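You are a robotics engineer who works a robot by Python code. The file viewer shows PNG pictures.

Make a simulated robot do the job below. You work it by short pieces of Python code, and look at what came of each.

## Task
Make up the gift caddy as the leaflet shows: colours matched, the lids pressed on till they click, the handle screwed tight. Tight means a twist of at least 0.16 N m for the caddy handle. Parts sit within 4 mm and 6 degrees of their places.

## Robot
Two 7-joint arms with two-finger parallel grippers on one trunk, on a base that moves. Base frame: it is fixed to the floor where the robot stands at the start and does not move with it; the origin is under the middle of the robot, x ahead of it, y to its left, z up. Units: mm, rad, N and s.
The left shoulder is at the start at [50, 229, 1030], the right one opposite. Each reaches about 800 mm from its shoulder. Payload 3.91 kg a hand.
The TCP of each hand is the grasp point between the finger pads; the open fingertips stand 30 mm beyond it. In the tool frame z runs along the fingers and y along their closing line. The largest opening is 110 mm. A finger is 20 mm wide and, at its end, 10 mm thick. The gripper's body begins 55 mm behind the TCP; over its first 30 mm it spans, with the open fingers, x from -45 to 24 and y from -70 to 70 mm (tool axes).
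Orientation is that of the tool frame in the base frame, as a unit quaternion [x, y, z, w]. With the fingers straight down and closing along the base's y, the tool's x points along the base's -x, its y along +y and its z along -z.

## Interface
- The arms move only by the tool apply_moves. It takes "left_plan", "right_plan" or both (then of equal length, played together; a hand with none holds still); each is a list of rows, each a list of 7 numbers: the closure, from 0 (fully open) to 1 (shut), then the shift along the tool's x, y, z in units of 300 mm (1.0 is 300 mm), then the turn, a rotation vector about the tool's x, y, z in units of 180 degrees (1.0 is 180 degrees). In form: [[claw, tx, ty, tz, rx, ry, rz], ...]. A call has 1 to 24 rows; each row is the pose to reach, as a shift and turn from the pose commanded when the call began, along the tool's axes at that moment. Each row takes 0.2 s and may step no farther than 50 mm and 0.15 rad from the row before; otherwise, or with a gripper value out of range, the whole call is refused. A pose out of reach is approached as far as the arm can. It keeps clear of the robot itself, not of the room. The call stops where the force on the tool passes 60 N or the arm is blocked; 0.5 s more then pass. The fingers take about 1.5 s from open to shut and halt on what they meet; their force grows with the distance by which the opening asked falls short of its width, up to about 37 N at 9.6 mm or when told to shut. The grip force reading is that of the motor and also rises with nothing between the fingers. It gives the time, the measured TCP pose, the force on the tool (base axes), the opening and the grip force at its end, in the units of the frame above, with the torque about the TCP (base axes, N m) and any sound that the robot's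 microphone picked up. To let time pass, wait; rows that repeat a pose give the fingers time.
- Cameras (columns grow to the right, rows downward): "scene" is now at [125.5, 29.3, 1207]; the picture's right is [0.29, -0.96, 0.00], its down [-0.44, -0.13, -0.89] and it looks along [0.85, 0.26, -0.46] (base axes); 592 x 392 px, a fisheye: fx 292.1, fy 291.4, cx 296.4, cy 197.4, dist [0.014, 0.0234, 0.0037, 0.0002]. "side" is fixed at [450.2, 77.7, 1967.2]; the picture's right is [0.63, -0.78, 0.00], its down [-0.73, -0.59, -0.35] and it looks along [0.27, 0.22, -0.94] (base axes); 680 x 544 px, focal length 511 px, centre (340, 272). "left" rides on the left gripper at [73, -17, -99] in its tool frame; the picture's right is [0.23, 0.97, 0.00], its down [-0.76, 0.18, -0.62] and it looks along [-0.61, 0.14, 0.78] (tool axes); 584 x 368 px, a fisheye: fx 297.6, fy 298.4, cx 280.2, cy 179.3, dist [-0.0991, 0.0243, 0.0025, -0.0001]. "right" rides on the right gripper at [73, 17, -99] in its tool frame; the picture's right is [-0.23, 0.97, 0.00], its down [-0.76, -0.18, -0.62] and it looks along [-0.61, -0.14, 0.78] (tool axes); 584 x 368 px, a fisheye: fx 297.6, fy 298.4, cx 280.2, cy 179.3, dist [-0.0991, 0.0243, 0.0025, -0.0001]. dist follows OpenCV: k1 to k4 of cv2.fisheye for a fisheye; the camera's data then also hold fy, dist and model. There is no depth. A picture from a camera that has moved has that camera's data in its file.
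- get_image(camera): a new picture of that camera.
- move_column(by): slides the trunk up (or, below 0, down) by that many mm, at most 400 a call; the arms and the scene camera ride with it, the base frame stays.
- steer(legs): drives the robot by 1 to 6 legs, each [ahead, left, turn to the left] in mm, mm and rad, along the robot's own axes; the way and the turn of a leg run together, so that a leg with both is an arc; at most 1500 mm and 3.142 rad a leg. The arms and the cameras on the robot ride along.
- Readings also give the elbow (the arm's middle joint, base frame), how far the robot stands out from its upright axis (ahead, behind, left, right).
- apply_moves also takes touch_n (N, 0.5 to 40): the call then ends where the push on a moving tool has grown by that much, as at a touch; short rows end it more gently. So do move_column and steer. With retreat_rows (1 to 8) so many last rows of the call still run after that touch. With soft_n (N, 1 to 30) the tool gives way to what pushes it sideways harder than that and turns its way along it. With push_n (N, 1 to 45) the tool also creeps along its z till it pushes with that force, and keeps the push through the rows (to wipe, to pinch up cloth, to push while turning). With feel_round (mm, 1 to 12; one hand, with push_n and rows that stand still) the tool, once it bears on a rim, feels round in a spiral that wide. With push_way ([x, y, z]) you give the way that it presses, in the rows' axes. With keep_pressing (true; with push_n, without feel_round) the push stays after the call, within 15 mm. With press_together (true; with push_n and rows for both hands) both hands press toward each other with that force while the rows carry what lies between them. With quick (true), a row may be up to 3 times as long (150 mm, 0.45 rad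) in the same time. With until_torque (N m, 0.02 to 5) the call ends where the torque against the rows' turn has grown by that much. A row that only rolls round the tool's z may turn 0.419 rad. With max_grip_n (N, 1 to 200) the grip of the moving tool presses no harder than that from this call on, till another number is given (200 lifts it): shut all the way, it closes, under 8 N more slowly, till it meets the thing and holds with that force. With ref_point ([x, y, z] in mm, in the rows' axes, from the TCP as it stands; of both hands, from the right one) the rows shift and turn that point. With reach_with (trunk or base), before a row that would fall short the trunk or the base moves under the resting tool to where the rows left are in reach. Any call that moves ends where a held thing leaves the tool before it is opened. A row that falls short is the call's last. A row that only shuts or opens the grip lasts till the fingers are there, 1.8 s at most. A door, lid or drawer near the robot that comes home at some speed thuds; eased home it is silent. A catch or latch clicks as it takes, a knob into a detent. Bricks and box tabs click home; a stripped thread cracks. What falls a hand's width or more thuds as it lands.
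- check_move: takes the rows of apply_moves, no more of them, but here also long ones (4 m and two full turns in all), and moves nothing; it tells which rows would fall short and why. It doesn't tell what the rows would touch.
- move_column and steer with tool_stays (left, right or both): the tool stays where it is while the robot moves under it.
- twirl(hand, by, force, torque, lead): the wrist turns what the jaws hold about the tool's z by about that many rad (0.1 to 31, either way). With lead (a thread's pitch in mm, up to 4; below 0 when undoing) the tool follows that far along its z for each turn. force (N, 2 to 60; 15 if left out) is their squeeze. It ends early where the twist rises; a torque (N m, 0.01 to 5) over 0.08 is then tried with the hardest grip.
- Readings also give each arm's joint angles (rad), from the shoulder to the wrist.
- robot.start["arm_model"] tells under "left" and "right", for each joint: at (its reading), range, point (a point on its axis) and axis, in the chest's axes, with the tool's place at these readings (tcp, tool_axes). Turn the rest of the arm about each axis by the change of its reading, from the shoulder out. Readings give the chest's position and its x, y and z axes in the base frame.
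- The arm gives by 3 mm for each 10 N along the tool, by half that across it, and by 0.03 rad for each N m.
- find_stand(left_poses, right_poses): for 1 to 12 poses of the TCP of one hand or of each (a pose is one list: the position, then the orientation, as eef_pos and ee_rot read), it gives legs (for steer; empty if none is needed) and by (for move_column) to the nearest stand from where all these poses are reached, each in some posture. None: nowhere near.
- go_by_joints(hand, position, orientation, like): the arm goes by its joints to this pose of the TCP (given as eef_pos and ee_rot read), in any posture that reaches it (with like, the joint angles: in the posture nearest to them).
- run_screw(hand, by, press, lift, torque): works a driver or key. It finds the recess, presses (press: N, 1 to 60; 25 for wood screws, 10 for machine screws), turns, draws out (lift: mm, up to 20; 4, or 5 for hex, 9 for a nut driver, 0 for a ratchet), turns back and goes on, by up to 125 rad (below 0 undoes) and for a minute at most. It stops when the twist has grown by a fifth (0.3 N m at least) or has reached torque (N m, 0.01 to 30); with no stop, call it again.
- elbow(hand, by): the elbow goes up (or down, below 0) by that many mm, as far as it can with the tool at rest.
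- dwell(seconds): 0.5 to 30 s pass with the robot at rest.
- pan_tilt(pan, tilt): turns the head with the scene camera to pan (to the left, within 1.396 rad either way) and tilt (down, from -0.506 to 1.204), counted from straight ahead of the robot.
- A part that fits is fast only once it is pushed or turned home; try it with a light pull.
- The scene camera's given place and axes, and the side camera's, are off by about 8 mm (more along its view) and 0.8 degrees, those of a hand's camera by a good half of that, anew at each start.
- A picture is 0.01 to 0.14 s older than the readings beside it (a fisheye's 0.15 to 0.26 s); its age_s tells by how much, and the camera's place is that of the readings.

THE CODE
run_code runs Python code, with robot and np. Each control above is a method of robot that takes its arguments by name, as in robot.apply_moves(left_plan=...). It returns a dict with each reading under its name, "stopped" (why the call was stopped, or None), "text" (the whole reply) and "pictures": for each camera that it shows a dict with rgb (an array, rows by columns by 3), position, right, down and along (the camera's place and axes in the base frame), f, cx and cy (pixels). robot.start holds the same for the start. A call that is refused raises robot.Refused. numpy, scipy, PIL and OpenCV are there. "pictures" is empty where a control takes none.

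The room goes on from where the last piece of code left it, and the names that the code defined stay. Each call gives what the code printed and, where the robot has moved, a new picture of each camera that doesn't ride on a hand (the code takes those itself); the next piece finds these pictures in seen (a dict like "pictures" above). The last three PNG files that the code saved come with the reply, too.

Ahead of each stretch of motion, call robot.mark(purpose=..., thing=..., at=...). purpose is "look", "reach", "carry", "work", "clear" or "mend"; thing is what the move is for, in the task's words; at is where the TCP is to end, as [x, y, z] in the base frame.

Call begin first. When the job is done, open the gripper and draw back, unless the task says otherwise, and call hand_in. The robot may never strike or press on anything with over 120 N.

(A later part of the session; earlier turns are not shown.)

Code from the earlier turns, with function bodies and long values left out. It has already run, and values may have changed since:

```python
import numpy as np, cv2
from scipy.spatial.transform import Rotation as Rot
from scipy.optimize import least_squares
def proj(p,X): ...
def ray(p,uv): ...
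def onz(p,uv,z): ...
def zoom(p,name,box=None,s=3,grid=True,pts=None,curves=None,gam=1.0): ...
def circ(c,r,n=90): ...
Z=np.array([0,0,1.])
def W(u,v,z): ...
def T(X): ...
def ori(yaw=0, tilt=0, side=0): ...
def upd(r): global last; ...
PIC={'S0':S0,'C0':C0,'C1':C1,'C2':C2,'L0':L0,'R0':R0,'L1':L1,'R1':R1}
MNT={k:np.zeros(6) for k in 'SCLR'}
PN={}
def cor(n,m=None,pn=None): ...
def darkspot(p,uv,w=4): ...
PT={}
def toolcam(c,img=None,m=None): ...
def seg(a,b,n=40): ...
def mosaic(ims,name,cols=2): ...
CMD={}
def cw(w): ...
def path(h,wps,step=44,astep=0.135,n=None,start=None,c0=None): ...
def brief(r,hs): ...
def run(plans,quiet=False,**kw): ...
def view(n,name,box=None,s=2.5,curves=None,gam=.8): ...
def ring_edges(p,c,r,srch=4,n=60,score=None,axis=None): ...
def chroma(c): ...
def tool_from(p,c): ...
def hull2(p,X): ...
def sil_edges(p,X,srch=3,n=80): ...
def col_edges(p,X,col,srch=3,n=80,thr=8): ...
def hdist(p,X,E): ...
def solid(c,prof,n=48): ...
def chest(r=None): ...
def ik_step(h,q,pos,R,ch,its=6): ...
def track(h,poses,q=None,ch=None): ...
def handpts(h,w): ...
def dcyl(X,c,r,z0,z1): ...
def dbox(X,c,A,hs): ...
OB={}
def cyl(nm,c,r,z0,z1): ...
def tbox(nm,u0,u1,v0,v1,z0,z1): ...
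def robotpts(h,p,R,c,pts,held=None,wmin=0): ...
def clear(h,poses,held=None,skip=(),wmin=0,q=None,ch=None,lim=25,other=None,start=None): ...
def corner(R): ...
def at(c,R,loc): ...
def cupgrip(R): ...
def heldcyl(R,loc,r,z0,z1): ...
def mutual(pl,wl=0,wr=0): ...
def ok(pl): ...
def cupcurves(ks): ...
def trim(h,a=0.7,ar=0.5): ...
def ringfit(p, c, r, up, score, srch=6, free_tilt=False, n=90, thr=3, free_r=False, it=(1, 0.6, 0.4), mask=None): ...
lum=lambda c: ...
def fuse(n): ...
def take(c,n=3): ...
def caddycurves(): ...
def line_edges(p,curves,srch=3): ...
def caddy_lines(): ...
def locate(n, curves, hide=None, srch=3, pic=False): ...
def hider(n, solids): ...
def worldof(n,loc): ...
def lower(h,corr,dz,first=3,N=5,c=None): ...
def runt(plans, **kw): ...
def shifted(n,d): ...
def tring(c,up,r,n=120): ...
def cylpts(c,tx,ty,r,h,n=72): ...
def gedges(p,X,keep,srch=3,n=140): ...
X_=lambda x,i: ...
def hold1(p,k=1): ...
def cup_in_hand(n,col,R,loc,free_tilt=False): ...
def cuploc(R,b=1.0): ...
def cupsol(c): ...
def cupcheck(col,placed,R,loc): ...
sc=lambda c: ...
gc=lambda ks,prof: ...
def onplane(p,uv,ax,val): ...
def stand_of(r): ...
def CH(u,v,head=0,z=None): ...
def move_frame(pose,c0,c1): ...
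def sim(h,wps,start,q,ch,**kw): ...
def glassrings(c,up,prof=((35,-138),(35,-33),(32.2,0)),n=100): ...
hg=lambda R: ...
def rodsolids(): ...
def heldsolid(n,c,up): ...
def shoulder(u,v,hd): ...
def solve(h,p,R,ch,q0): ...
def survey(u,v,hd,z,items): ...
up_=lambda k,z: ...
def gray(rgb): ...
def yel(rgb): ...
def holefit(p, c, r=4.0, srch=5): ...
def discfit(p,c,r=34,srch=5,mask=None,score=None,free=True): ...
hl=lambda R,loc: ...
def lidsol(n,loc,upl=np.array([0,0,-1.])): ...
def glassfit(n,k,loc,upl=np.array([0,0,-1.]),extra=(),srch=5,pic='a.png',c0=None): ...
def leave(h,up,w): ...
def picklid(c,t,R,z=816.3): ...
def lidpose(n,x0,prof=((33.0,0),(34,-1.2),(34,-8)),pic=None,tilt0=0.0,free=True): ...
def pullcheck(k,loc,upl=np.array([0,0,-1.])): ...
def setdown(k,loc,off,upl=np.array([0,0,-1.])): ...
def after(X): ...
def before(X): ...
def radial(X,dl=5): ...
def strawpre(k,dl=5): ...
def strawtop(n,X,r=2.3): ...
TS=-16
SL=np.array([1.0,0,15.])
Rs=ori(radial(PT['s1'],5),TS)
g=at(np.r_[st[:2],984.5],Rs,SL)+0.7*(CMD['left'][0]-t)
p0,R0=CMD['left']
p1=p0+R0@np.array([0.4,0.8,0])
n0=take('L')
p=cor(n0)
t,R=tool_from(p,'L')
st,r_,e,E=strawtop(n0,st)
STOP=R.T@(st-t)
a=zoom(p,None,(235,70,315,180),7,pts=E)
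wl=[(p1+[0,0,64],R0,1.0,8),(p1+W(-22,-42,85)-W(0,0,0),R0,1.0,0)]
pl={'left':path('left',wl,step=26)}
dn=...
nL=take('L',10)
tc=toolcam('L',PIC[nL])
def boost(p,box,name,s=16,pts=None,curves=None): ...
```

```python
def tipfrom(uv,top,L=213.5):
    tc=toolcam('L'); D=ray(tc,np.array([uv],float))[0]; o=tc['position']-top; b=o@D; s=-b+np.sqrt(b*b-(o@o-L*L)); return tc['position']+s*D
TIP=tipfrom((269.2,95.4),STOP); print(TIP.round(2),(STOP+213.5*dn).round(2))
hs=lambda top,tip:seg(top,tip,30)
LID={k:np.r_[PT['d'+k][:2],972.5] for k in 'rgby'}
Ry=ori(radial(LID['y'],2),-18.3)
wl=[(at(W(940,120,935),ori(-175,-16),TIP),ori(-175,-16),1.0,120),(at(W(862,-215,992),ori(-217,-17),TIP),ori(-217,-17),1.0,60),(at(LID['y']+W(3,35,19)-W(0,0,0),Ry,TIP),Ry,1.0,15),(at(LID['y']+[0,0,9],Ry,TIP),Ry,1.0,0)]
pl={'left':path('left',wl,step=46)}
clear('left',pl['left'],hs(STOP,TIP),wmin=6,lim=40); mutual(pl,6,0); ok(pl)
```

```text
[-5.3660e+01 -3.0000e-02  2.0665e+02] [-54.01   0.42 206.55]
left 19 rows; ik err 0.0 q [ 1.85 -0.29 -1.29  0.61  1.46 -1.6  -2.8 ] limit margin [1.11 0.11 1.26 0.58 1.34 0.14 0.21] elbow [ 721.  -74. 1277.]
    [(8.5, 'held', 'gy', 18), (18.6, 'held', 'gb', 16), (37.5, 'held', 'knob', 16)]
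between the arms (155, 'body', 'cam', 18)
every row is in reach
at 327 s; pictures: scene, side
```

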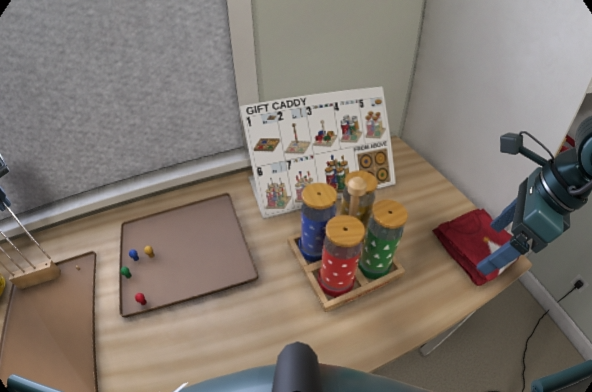

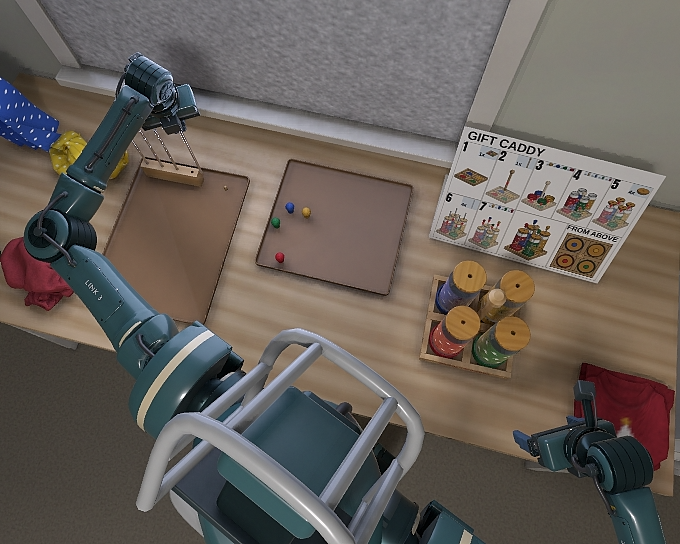

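```python
Ry=ori(radial(LID['y'],2),-18.7)
wl=[(at(W(940,120,940),ori(-175,-16),TIP),ori(-175,-16),1.0,120),(at(W(862,-205,1000),ori(-217,-17),TIP),ori(-217,-17),1.0,60),(at(LID['y']+W(3,40,23)-W(0,0,0),Ry,TIP),Ry,1.0,15),(at(LID['y']+[0,0,10],Ry,TIP),Ry,1.0,0)]
pl={'left':path('left',wl,step=44)}
def lidfit(n,k,c0=None,extra=(),pic=None,srch=4):
    p=cor(n); hd=hider(n,rodsolids()+list(extra)); c=(LID[k] if c0 is None else c0)-[0,0,1.0]
    for sr in(srch,2.5,2):
        E,g,ci,co,ok_=ring_edges(p,c,33.8,sr,120); ok_&=~hd(E); ok_&=g>0.3*np.median(g[ok_])
        X=onz(p,E[ok_],c[2]); f=lambda y:np.r_[np.linalg.norm(X[:,:2]-y[:2],axis=1)-y[2],(y[2]-33.9)*3]
        s=least_squares(f,np.r_[c[:2],33.9],loss='cauchy',f_scale=0.25); c[:2]=s.x[:2]
    print(n,'lid',k,T(c).round(2),'r %.2f'%s.x[2],'n',ok_.sum(),'err %.2f'%np.median(abs(s.fun)))
    return c+[0,0,1.0],E[ok_]
def strawlook(k,c0=None):
    n=take('L',8); p=cor(n); t,R=tool_from(p,'L'); c,E=lidfit(n,k,c0); tip=t+R@TIP; ax=R@(STOP-TIP); ax/=np.linalg.norm(ax)
    thru=tip+ax*(min(c[2],max(tip[2],c[2]-8))-tip[2])/ax[2] if tip[2]<c[2] else tip
    print('tip',T(tip).round(2),'hole-straw',T(c-thru).round(2),'cmd-tool',T(CMD['left'][0]-t).round(2),'lean',np.degrees(T(ax)[:2]).round(2),'chest',last['chest position'][2])
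    uv=proj(p,c[None])[0].round().astype(int); w=int(abs(proj(p,(c+40*R[:,1])[None])[0]-uv).max())+3
    zoom(p,'a.png',(uv[0]-w,max(uv[1]-w,0),uv[0]+w,uv[1]+w),450/w,pts=E,curves=[proj(p,circ(c,3.8,16)),proj(p,circ(thru,3,10))])
    return c,c-thru,n
if ok(pl):
    r=run(pl); assert not r['stopped']
    cl,rel,nL=strawlook('y'); nC=take('C',6); t,R=tool_from(cor(nL),'L')
    view(nC,'b.png',(325,130,395,215),12,[np.array([t+R@TIP]),circ(LID['y'],34)])
```

```text
every row is in reach
t=331.4 stop=None
 left T[ 834.2 -396.3 1196.9] err[-0.9 -1.8  1.5] rot[ 0.11 -0.11 -0.13] F[-0.2  0.4 -0.3] Tq[-0.01 -0.    0.  ] w=5.0 g=22.9 q[ 1.87 -0.27 -1.35  0.64  1.51 -1.58 -2.78]
  >> left joints allow a turn about the tool's z of: [0.175, -5.76]
  >> stops so far: 1
L85 lid y [ 844.35 -409.41  971.5 ] r 34.45 n 77 err 0.31
tip [ 843.09 -409.42  982.98] hole-straw [  1.26   0.   -10.48] cmd-tool [ 0.81  2.06 -0.46] lean [-1.74  2.27] chest 1189.9
at 331 s; pictures: scene, side, a.png, b.png
```

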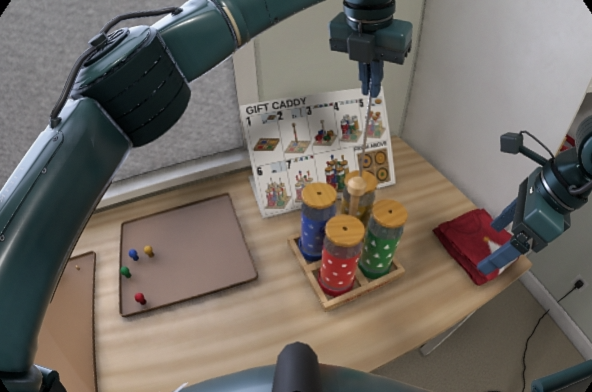

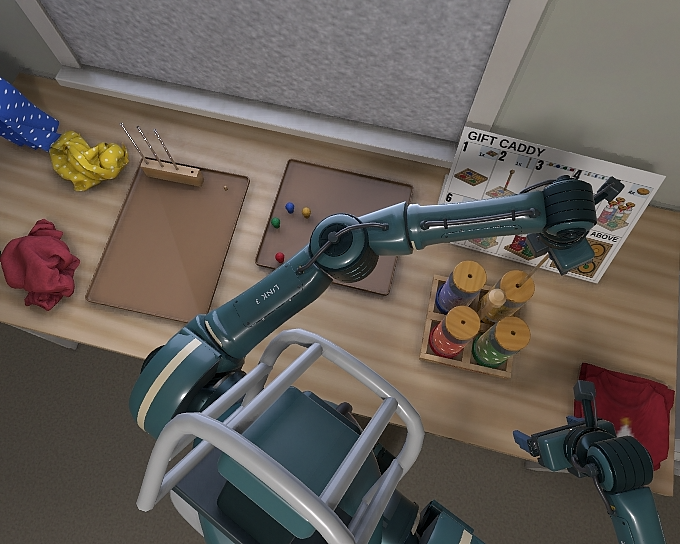

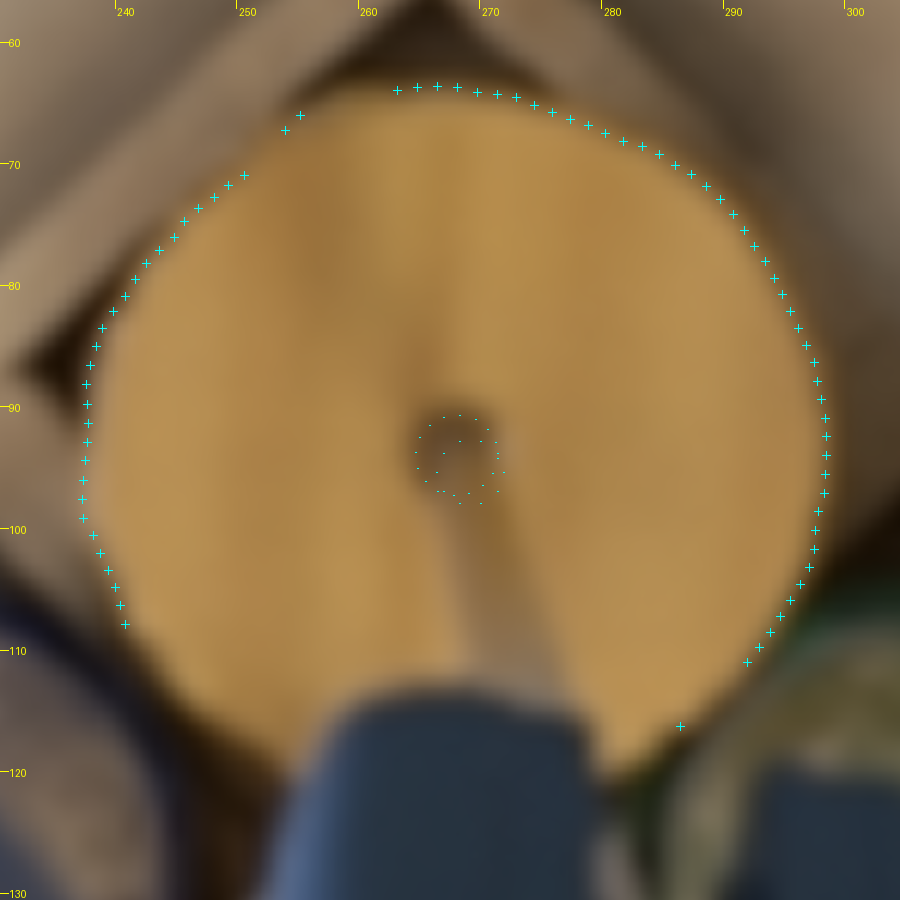

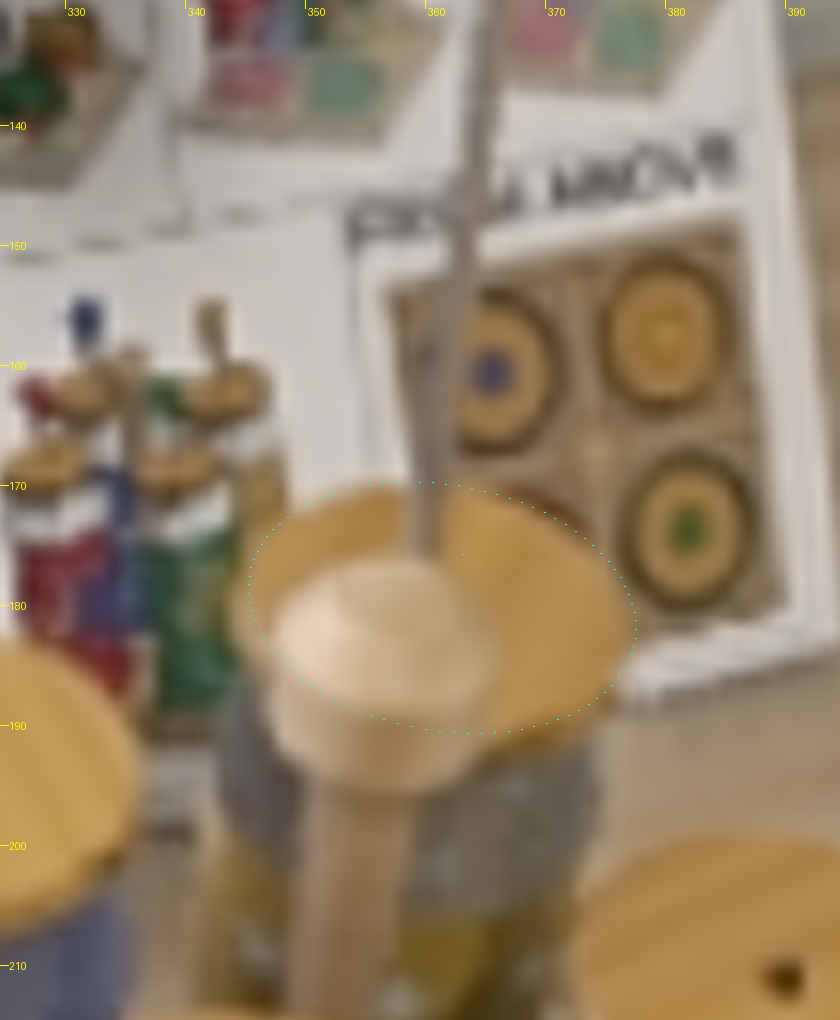

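```python
pc=cor(nC); pL_=cor(nL)
for k in 'rgb':
    uv=darkspot(pc,proj(pc,LID[k][None])[0],3); print(k,'scene hole',np.round(uv,2),'model',proj(pc,LID[k][None])[0].round(2))
print('y model',proj(pc,LID['y'][None])[0].round(2),'from left cam',proj(pc,cl[None])[0].round(2))
t,R=tool_from(pL_,'L'); X=seg(t+R@STOP,t+R@TIP,12); print(proj(pc,X).round(1).tolist())
zoom(pL_,'a.png',(150,0,400,220),4.5,curves=[proj(pL_,circ(LID[k]+cl-LID['y'],34)) for k in 'rgby'])
zoom(pc,'b.png',(335,50,405,200),7,pts=proj(pc,X))
zoom(pc,'c.png',(338,160,384,200),22,gam=1.2)
```

```text
r scene hole [344.43 228.09] model [344.3  228.46]
g scene hole [389.97 211.09] model [389.75 211.19]
b scene hole [318.63 192.86] model [318.6  193.11]
y model [361.44 179.75] from left cam [362.08 179.28]
[[375.9, 78.0], [374.7, 88.6], [373.5, 98.9], [372.3, 108.8], [371.1, 118.4], [369.9, 127.6], [368.7, 136.5], [367.6, 145.0], [366.4, 153.2], [365.3, 161.0], [364.2, 168.5], [363.1, 175.7]]
at 331 s; pictures: a.png, b.png, c.png
```

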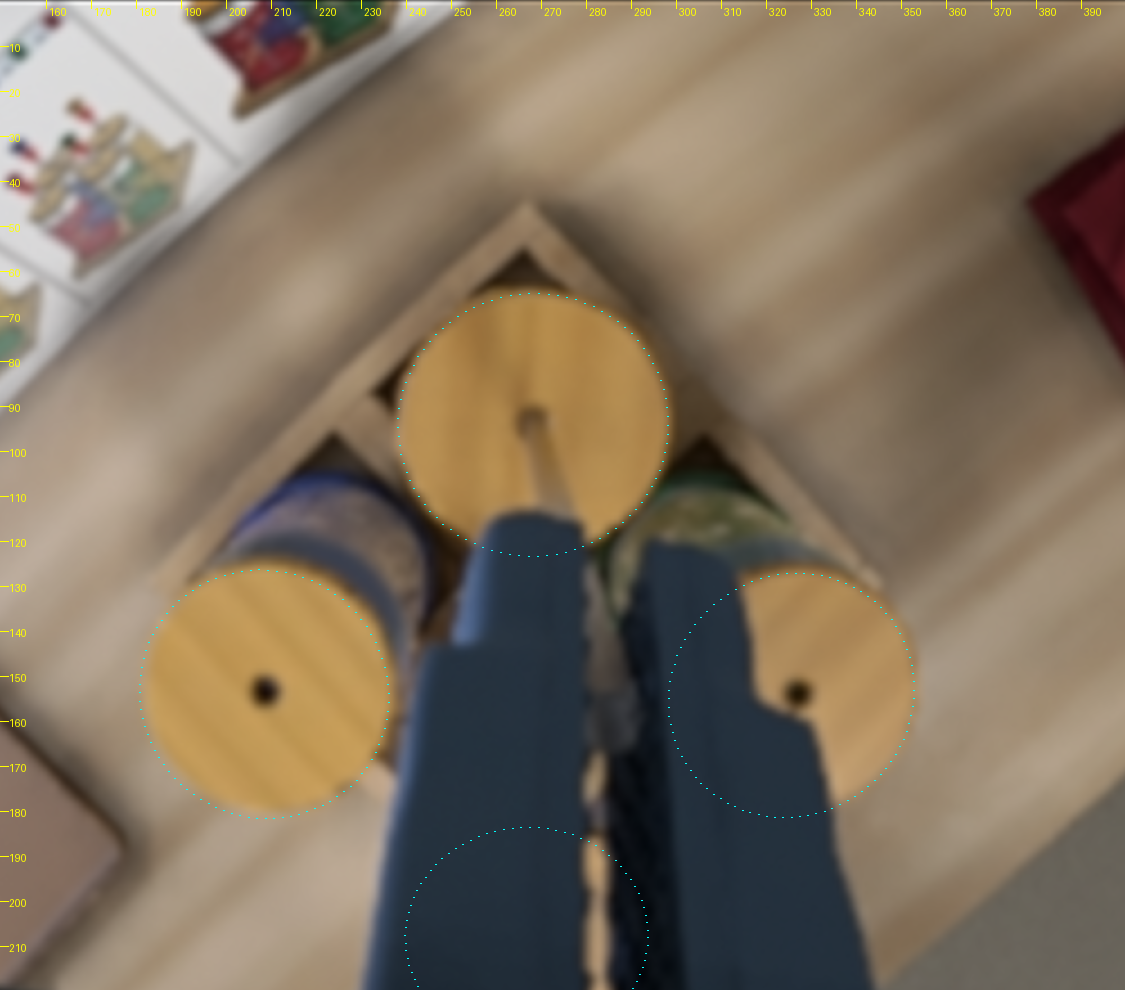

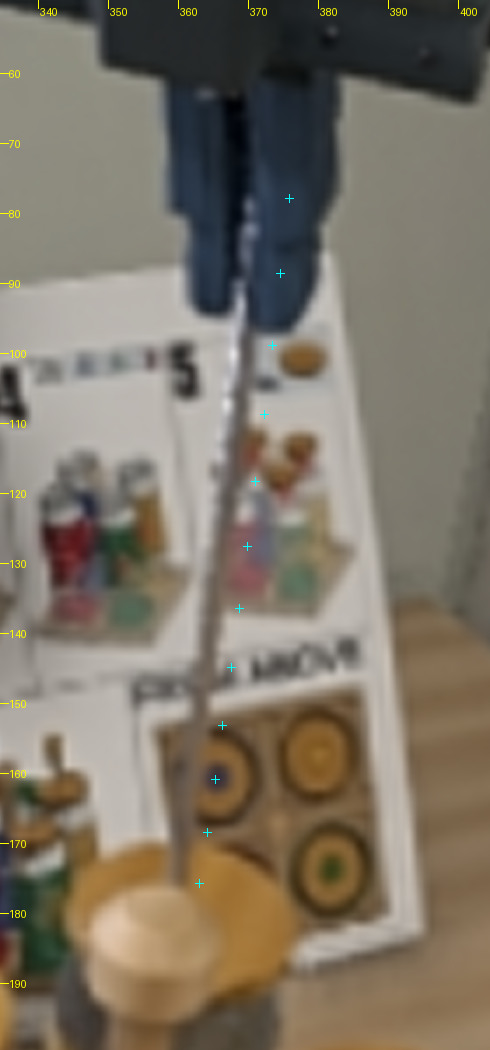

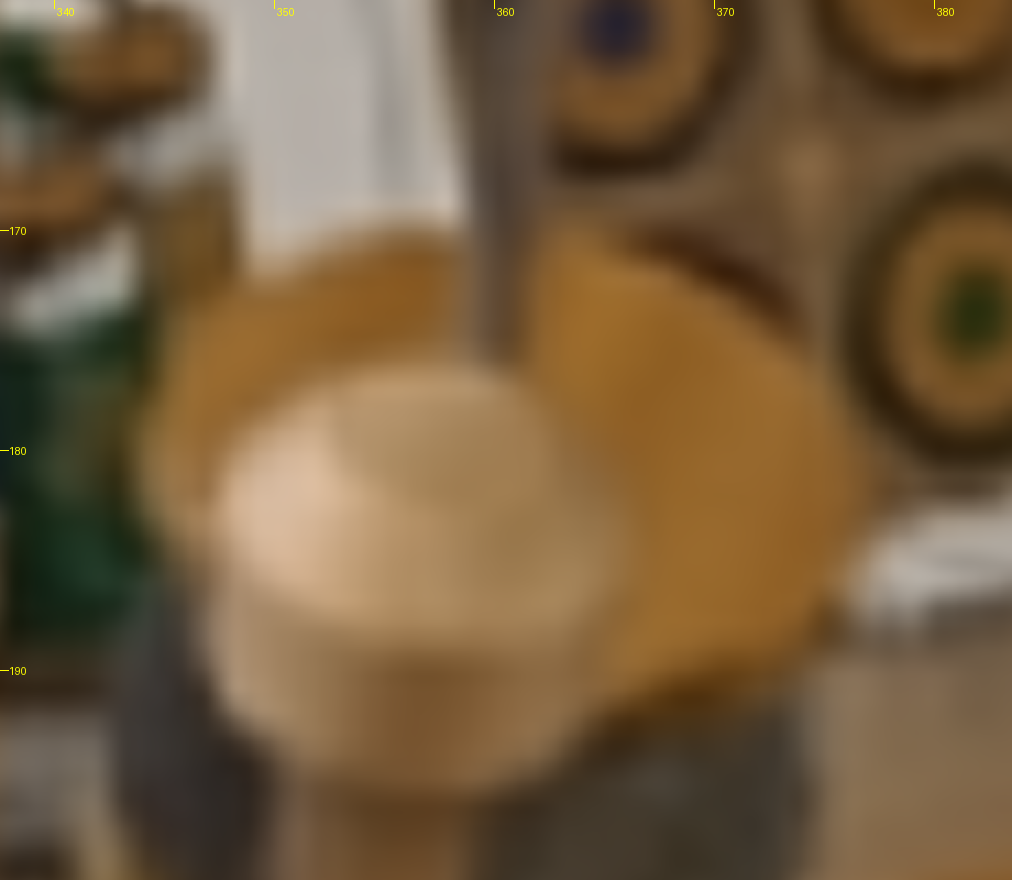

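```python
r_=robot.get_image(camera='scene'); pp=r_['pictures']['scene']; print({k:v for k,v in pp.items() if k!='rgb'}); print(r_['text'][:600])
r_=robot.get_image(camera='left'); pq=r_['pictures']['left']; print({k:v for k,v in pq.items() if k!='rgb'})
def shift(a,b,box):
    x0,y0,x1,y1=box; a,b=[gray(x)[y0:y1,x0:x1] for x in(a,b)]
    return np.round(cv2.phaseCorrelate(a-a.mean(),b-b.mean(),cv2.createHanningWindow(a.shape[::-1],cv2.CV_64F))[0],2)
print('hand in scene',shift(PIC[nC]['rgb'],pp['rgb'],(325,15,415,100)),'seen',shift(seen['scene']['rgb'],pp['rgb'],(325,15,415,100)))
print('left',shift(PIC[nL]['rgb'],pq['rgb'],(170,10,370,108)))
print(MNT['C'].round(4),PN.get(nC),PN.get(nL))
```

```text
{'position': array([ 476.4,  120.5, 1341. ]), 'right': array([ 5.000e-02, -9.988e-01, -1.000e-04]), 'down': array([-0.682 , -0.034 , -0.7305]), 'along': array([ 0.7296,  0.0366, -0.6829]), 'f': 292.1, 'cx': 296.4, 'cy': 197.4, 'fy': 291.4, 'dist': array([0.014 , 0.0234, 0.0037, 0.0002]), 'model': 'fisheye', 'age_s': 0.242}
taken
{'position': array([ 964.4,   10. , 1312.1]), 'right': array([-0.3046, -0.9497,  0.0726]), 'down': array([-0.8861,  0.3105,  0.3443]), 'along': array([-0.3496,  0.0405, -0.936 ]), 'f': 297.6, 'cx': 280.2, 'cy': 179.3, 'fy': 298.4, 'dist': array([-0.0991,  0.0243,  0.0025, -0.0001]), 'model': 'fisheye', 'age_s': 0.157}
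hand in scene [-0.01  0.  ] seen [0.01 0.02]
left [ 0.07 -0.  ]
[ 3.47860e+00 -7.69230e+00 -1.32523e+01 -2.50000e-03 -6.90000e-03
  1.45000e-02] None None
at 331 s; pictures: none, as the robot has not moved
```

```python
nL0,nC0=nL,nC
r=upd(robot.dwell(seconds=0.5)); brief(r,['left'])
cl,rel,nL=strawlook('y'); nC=take('C',6); t,R=tool_from(cor(nL),'L')
print('hand in scene',shift(PIC[nC0]['rgb'],PIC[nC]['rgb'],(325,15,415,100)),'left',shift(PIC[nL0]['rgb'],PIC[nL]['rgb'],(170,10,370,108)))
pc=cor(nC); zoom(pc,'b.png',(335,50,405,200),7,pts=proj(pc,seg(t+R@STOP,t+R@TIP,12)))
zoom(pc,'c.png',(338,160,384,200),22,gam=1.2)
```

```text
t=331.9 stop=None
 left T[ 834.2 -395.9 1196.9] err[-0.8 -1.4  1.5] rot[ 0.11 -0.11 -0.13] F[ 0.  -0.7 -0.3] Tq[ 0.02 -0.02 -0.02] w=5.0 g=22.7 q[ 1.87 -0.27 -1.35  0.65  1.52 -1.58 -2.78]
  >> stops so far: 1
L86 lid y [ 844.29 -406.14  971.5 ] r 34.50 n 77 err 0.20
tip [ 843.18 -409.15  983.03] hole-straw [  1.11   3.01 -10.53] cmd-tool [ 0.71  1.69 -0.5 ] lean [-1.74  2.3 ] chest 1189.9
hand in scene [4.27 1.71] left [-1.5  1.9]
at 332 s; pictures: scene, side, a.png, b.png, c.png
```

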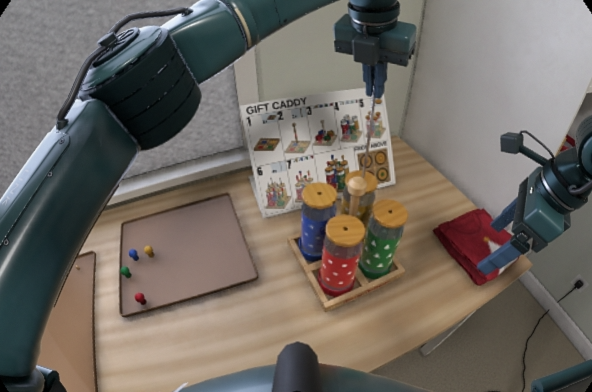

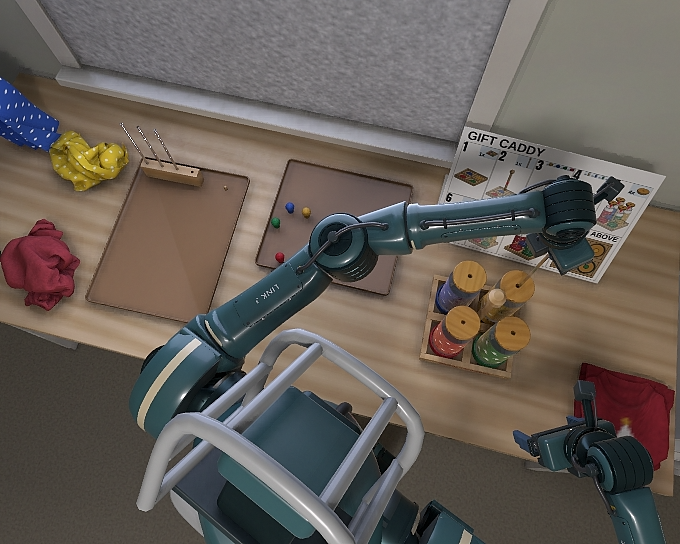

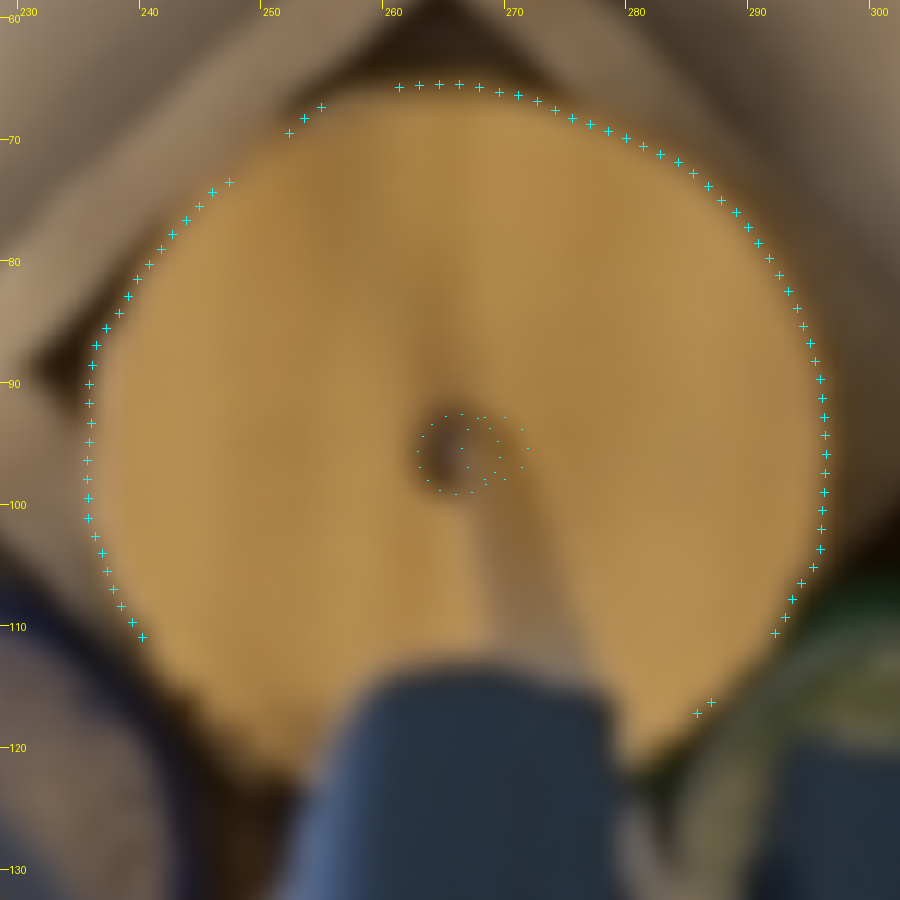

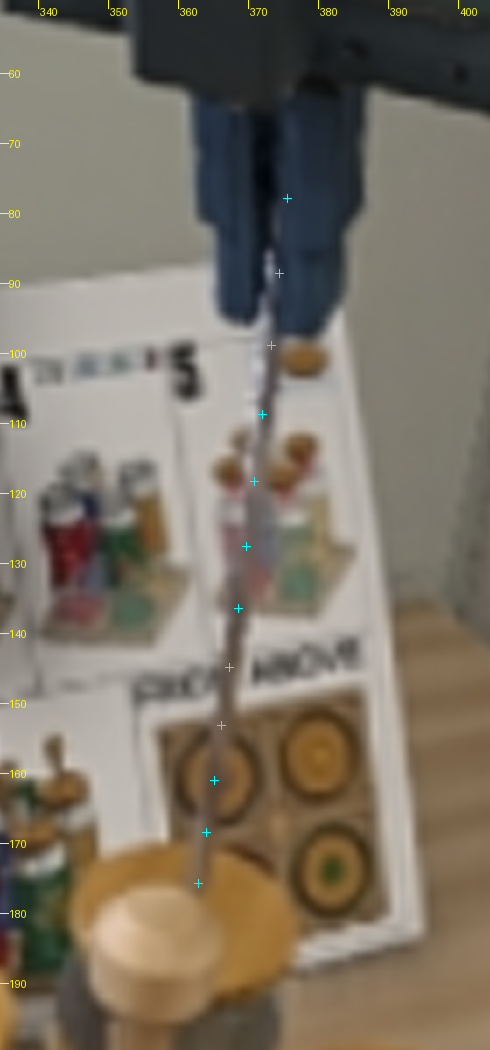

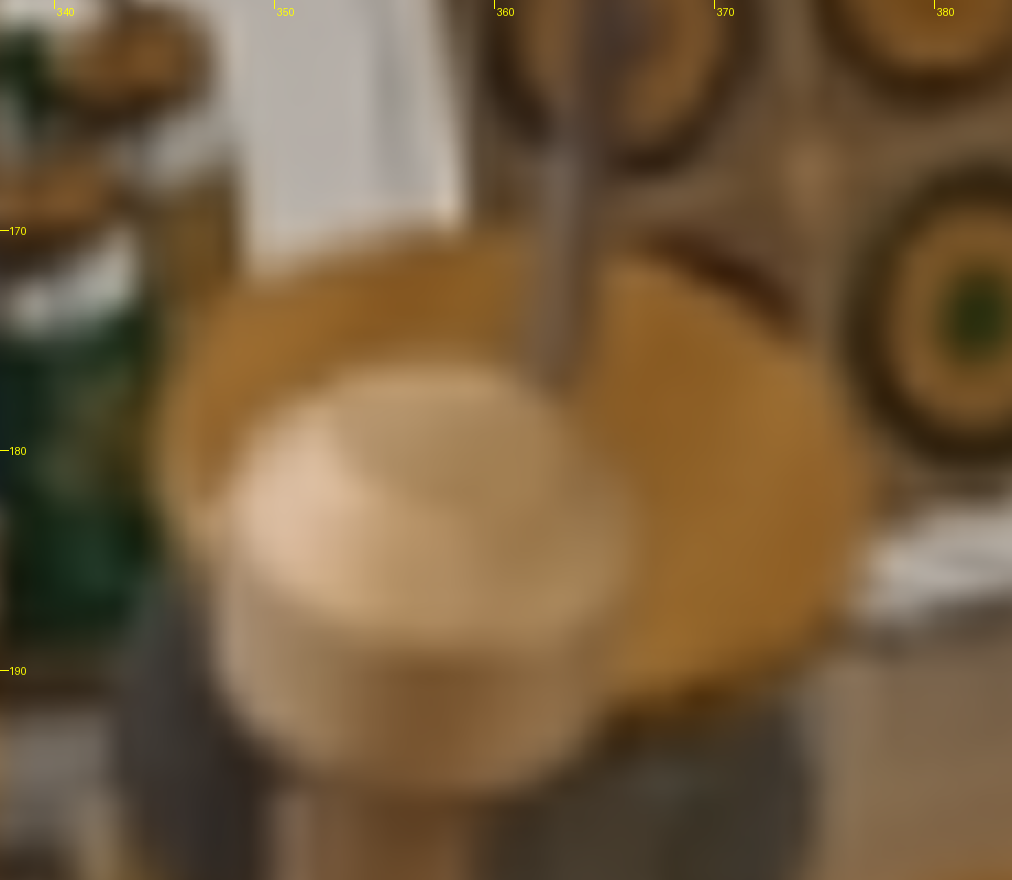

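```python
p0,R0=CMD['left']; p1=p0+np.r_[rel[:2],-6.0]
r=run({'left':[(0.4*p0+0.6*p1,R0,1.0)]+[(p1,R0,1.0)]*3})
cl,rel,nL=strawlook('y',cl)
```

```text
t=332.8 stop=None
 left T[ 836.3 -391.9 1189.7] err[ 0.2 -0.4  0.3] rot[ 0.11 -0.11 -0.13] F[ 0.3 -0.9  1.1] Tq[0.01 0.04 0.01] w=5.0 g=22.8 q[ 1.85 -0.25 -1.35  0.68  1.51 -1.57 -2.77]
  >> left joints allow a turn about the tool's z of: [0.175, -5.76]
  >> stops so far: 1
L87 lid y [ 843.91 -404.29  971.5 ] r 34.74 n 70 err 0.20
tip [ 845.78 -404.51  976.69] hole-straw [-1.87  0.22 -4.19] cmd-tool [-0.66  0.62 -0.19] lean [-1.77  2.15] chest 1189.9
at 333 s; pictures: scene, side, a.png
```

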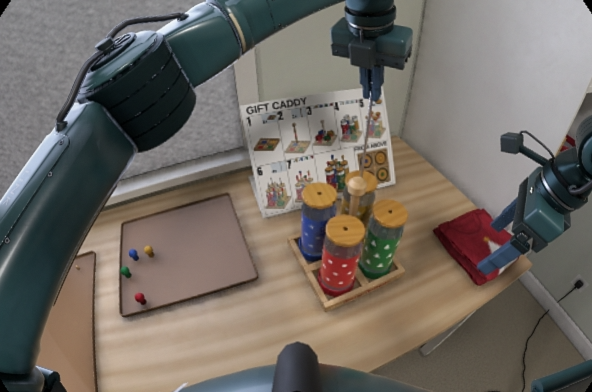

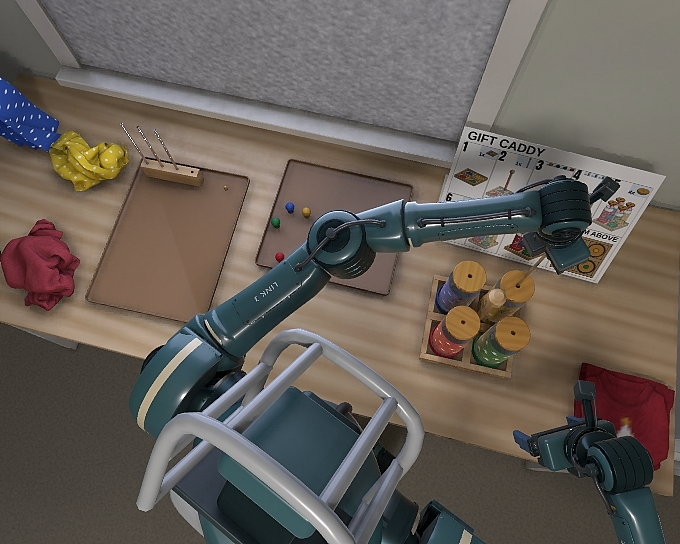

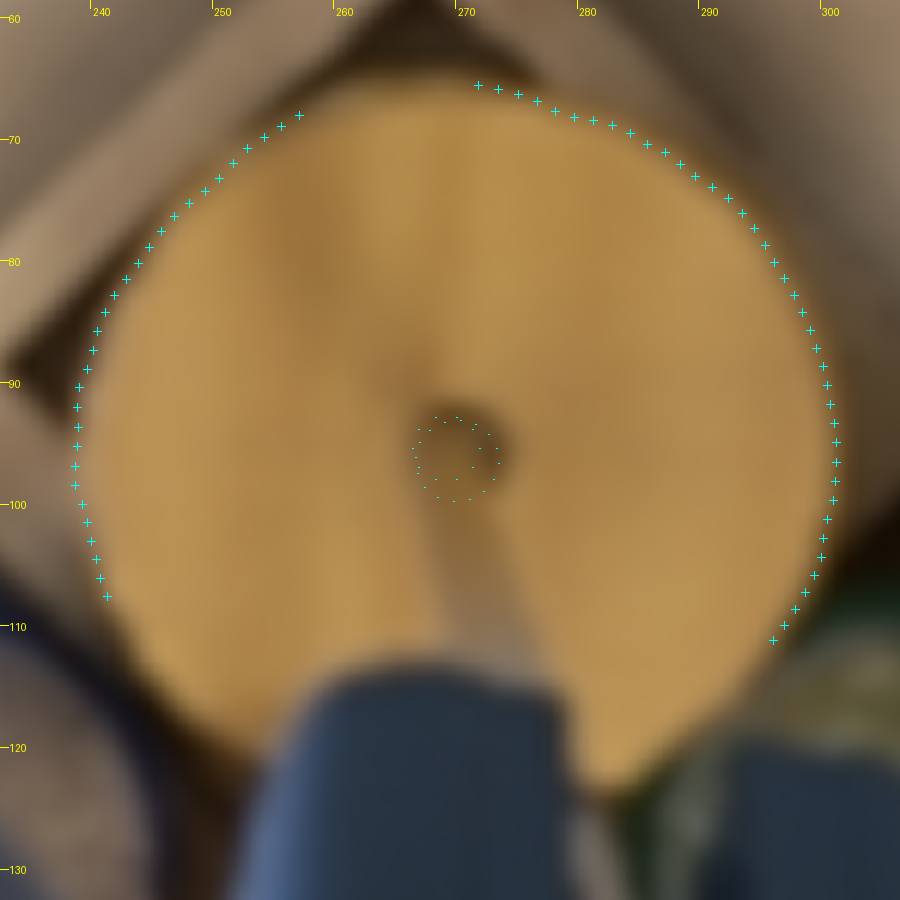

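```python
p0,R0=CMD['left']; c_=W(-1.4,0,0)-W(0,0,0)
rows=[(p0+c_+[0,0,-d],R0,1.0) for d in(1,2.5,4.5,6.5,9,11.5,11.5)]
r=runt({'left':rows},touch_n=2.5)
cl,rel,nL=strawlook('y',cl); nC=take('C',6)
zoom(cor(nC),'c.png',(338,160,384,200),22,gam=1.2)
```

```text
t=334.4 stop=None
 left T[ 835.  -392.1 1178. ] err[ 0.3 -0.6  0.1] rot[ 0.01 -0.02 -0.04] F[ 0.6 -0.5 -0.7] Tq[0.   0.   0.01] w=5.0 g=23.2 q[ 1.83 -0.23 -1.35  0.73  1.5  -1.56 -2.74]
  >> left joints allow a turn about the tool's z of: [0.175, -5.76]
  >> stops so far: 1
L88 lid y [ 843.87 -404.65  971.5 ] r 34.54 n 77 err 0.25
tip [ 843.78 -405.26  964.99] hole-straw [0.09 0.61 7.51] cmd-tool [-0.32  0.82  0.03] lean [-1.7  2.3] chest 1189.9
at 334 s; pictures: scene, side, a.png, c.png
```

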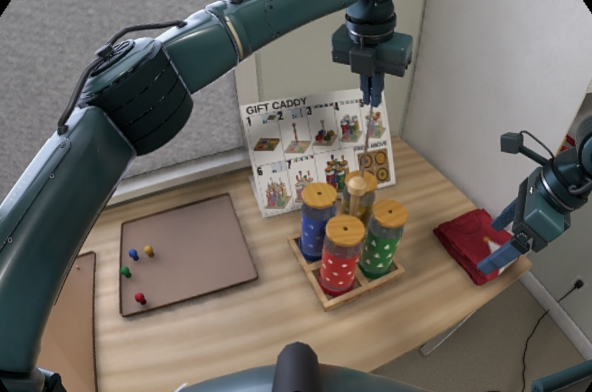

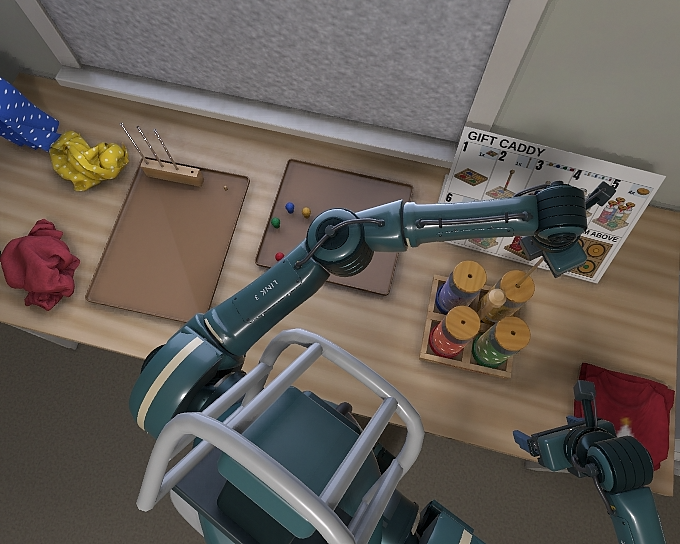

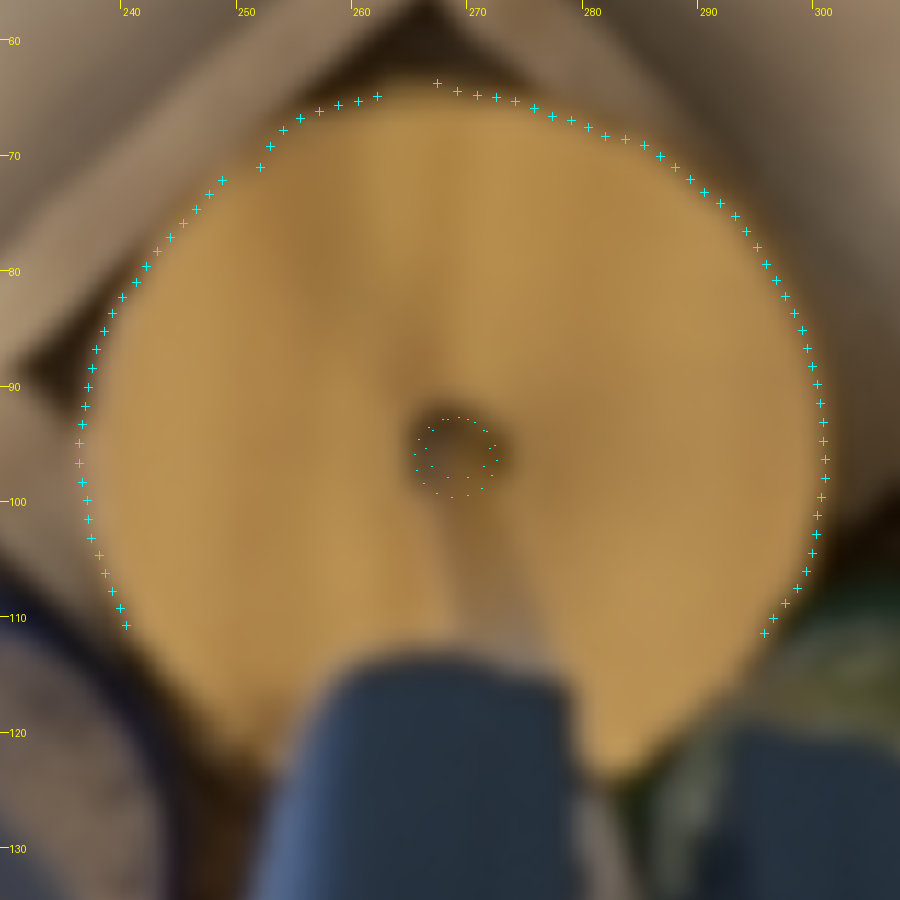

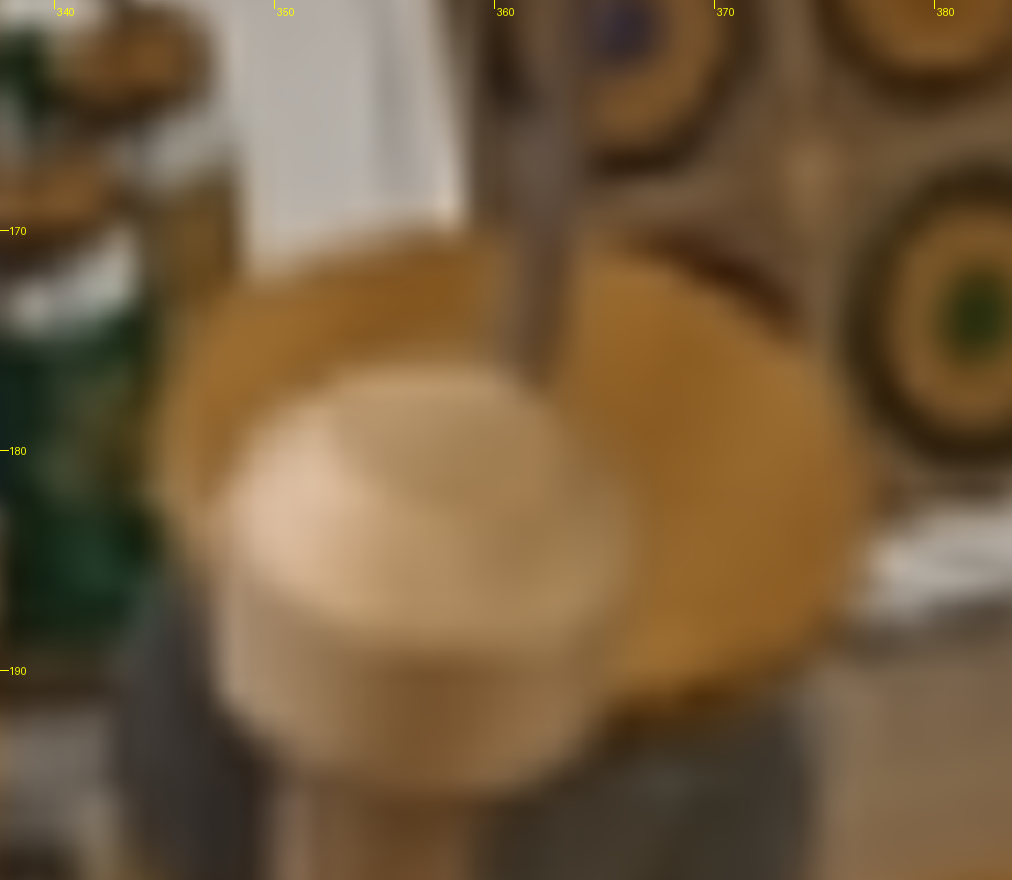

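```python
p79=cor('L79')
for k in 'rgy':
    try: h_,rh,e=holefit(p79,LID[k]); print(k,T(h_).round(2),T(h_-LID[k]).round(2))
    except Exception as ex: print(k,ex)
def upright(R):
    ax=R@(STOP-TIP); ax/=np.linalg.norm(ax); w=np.cross(ax,Z); return Rot.from_rotvec(w/max(np.linalg.norm(w),1e-9)*np.arcsin(np.linalg.norm(w))).as_matrix()@R
def slide(H0,H1,ztip,step=26,n=None):
    # the straw's axis stays in the hole, which goes from H0 to H1 in the commanded frame
    p0,R0=CMD['left']; R1=upright(R0); a=(STOP-TIP)/np.linalg.norm(STOP-TIP); z0=(p0+R0@TIP)[2]
    N=n or int(np.ceil((z0-ztip)/step+1.3)); v=np.ones(N); v[0]=.5; v[-1]=.35; v[-2]=.75; s=np.cumsum(v)/v.sum(); out=[]
    dR=Rot.from_matrix(R1@R0.T).as_rotvec()
    for f in s:
        R=Rot.from_rotvec(dR*f).as_matrix()@R0; H=H0+(H1-H0)*f; ax=R@a; z=z0+(ztip-z0)*f
        tip=H+ax*(z-H[2])/ax[2]; out.append((tip-R@TIP,R,1.0))
    return out
def holecmd(rel):
    p0,R0=CMD['left']; tip=p0+R0@TIP; ax=R0@(STOP-TIP); ax/=np.linalg.norm(ax)
    return tip+ax*(965-tip[2])/ax[2]+np.r_[rel[:2],0]
H0=holecmd(rel*0.7); H1=np.r_[W(844.3,-406.3,0)[:2],965]; print(T(H0).round(2))
pl={'left':slide(H0,H1,812)}; pl['left'].append(pl['left'][-1])
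clear('left',pl['left']+[(pl['left'][-1][0]-[0,0,14],pl['left'][-1][1],cw(20))],None,wmin=6,lim=30)
if ok(pl):
    robot.mark(purpose='work',thing='straw through the yellow lid',at=(pl['left'][-1][0]-[0,0,12]).round().tolist())
    r=run(pl)
    cl,rel,nL=strawlook('y',cl); nC=take('C',6)
    zoom(cor(nC),'c.png',(325,110,405,260),7,gam=1)
```

```text
r [ 744.41 -307.22  972.5 ] [ 0.42 -0.33  0.  ]
g [ 743.82 -406.56  972.5 ] [0.42 0.09 0.  ]
y [ 844.61 -406.01  972.5 ] [1.02 1.3  0.  ]
[ 843.37 -403.87  965.  ]
left 10 rows; ik err 0.1 q [ 1.55 -0.23 -1.5   0.77  1.39 -1.35 -2.71] limit margin [1.15 0.17 1.06 0.71 1.37 0.45 0.27] elbow [ 744.  -66. 1185.]
    [(6.8, 'finger', 'gy', 9), (21.7, 'body', 'knob', 9)]
every row is in reach
t=336.4 stop=None
 left T[ 841.1 -402.5 1025.9] err[-0.8 -0.7  0.5] rot[-0.21  0.07 -0.33] F[-0.  -0.3  0. ] Tq[0.05 0.01 0.02] w=5.0 g=22.5 q[ 1.57 -0.23 -1.48  0.77  1.39 -1.38 -2.72]
  >> left joints allow a turn about the tool's z of: [0.175, -5.76]
  >> stops so far: 1
L89 lid y [ 844.89 -406.62  971.5 ] r 34.32 n 69 err 0.14
tip [ 843.76 -408.21  812.48] hole-straw [0.87 1.13 8.  ] cmd-tool [ 0.16  1.25 -0.47] lean [0.1  0.18] chest 1190.4
at 336 s; pictures: scene, side, a.png, c.png
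```

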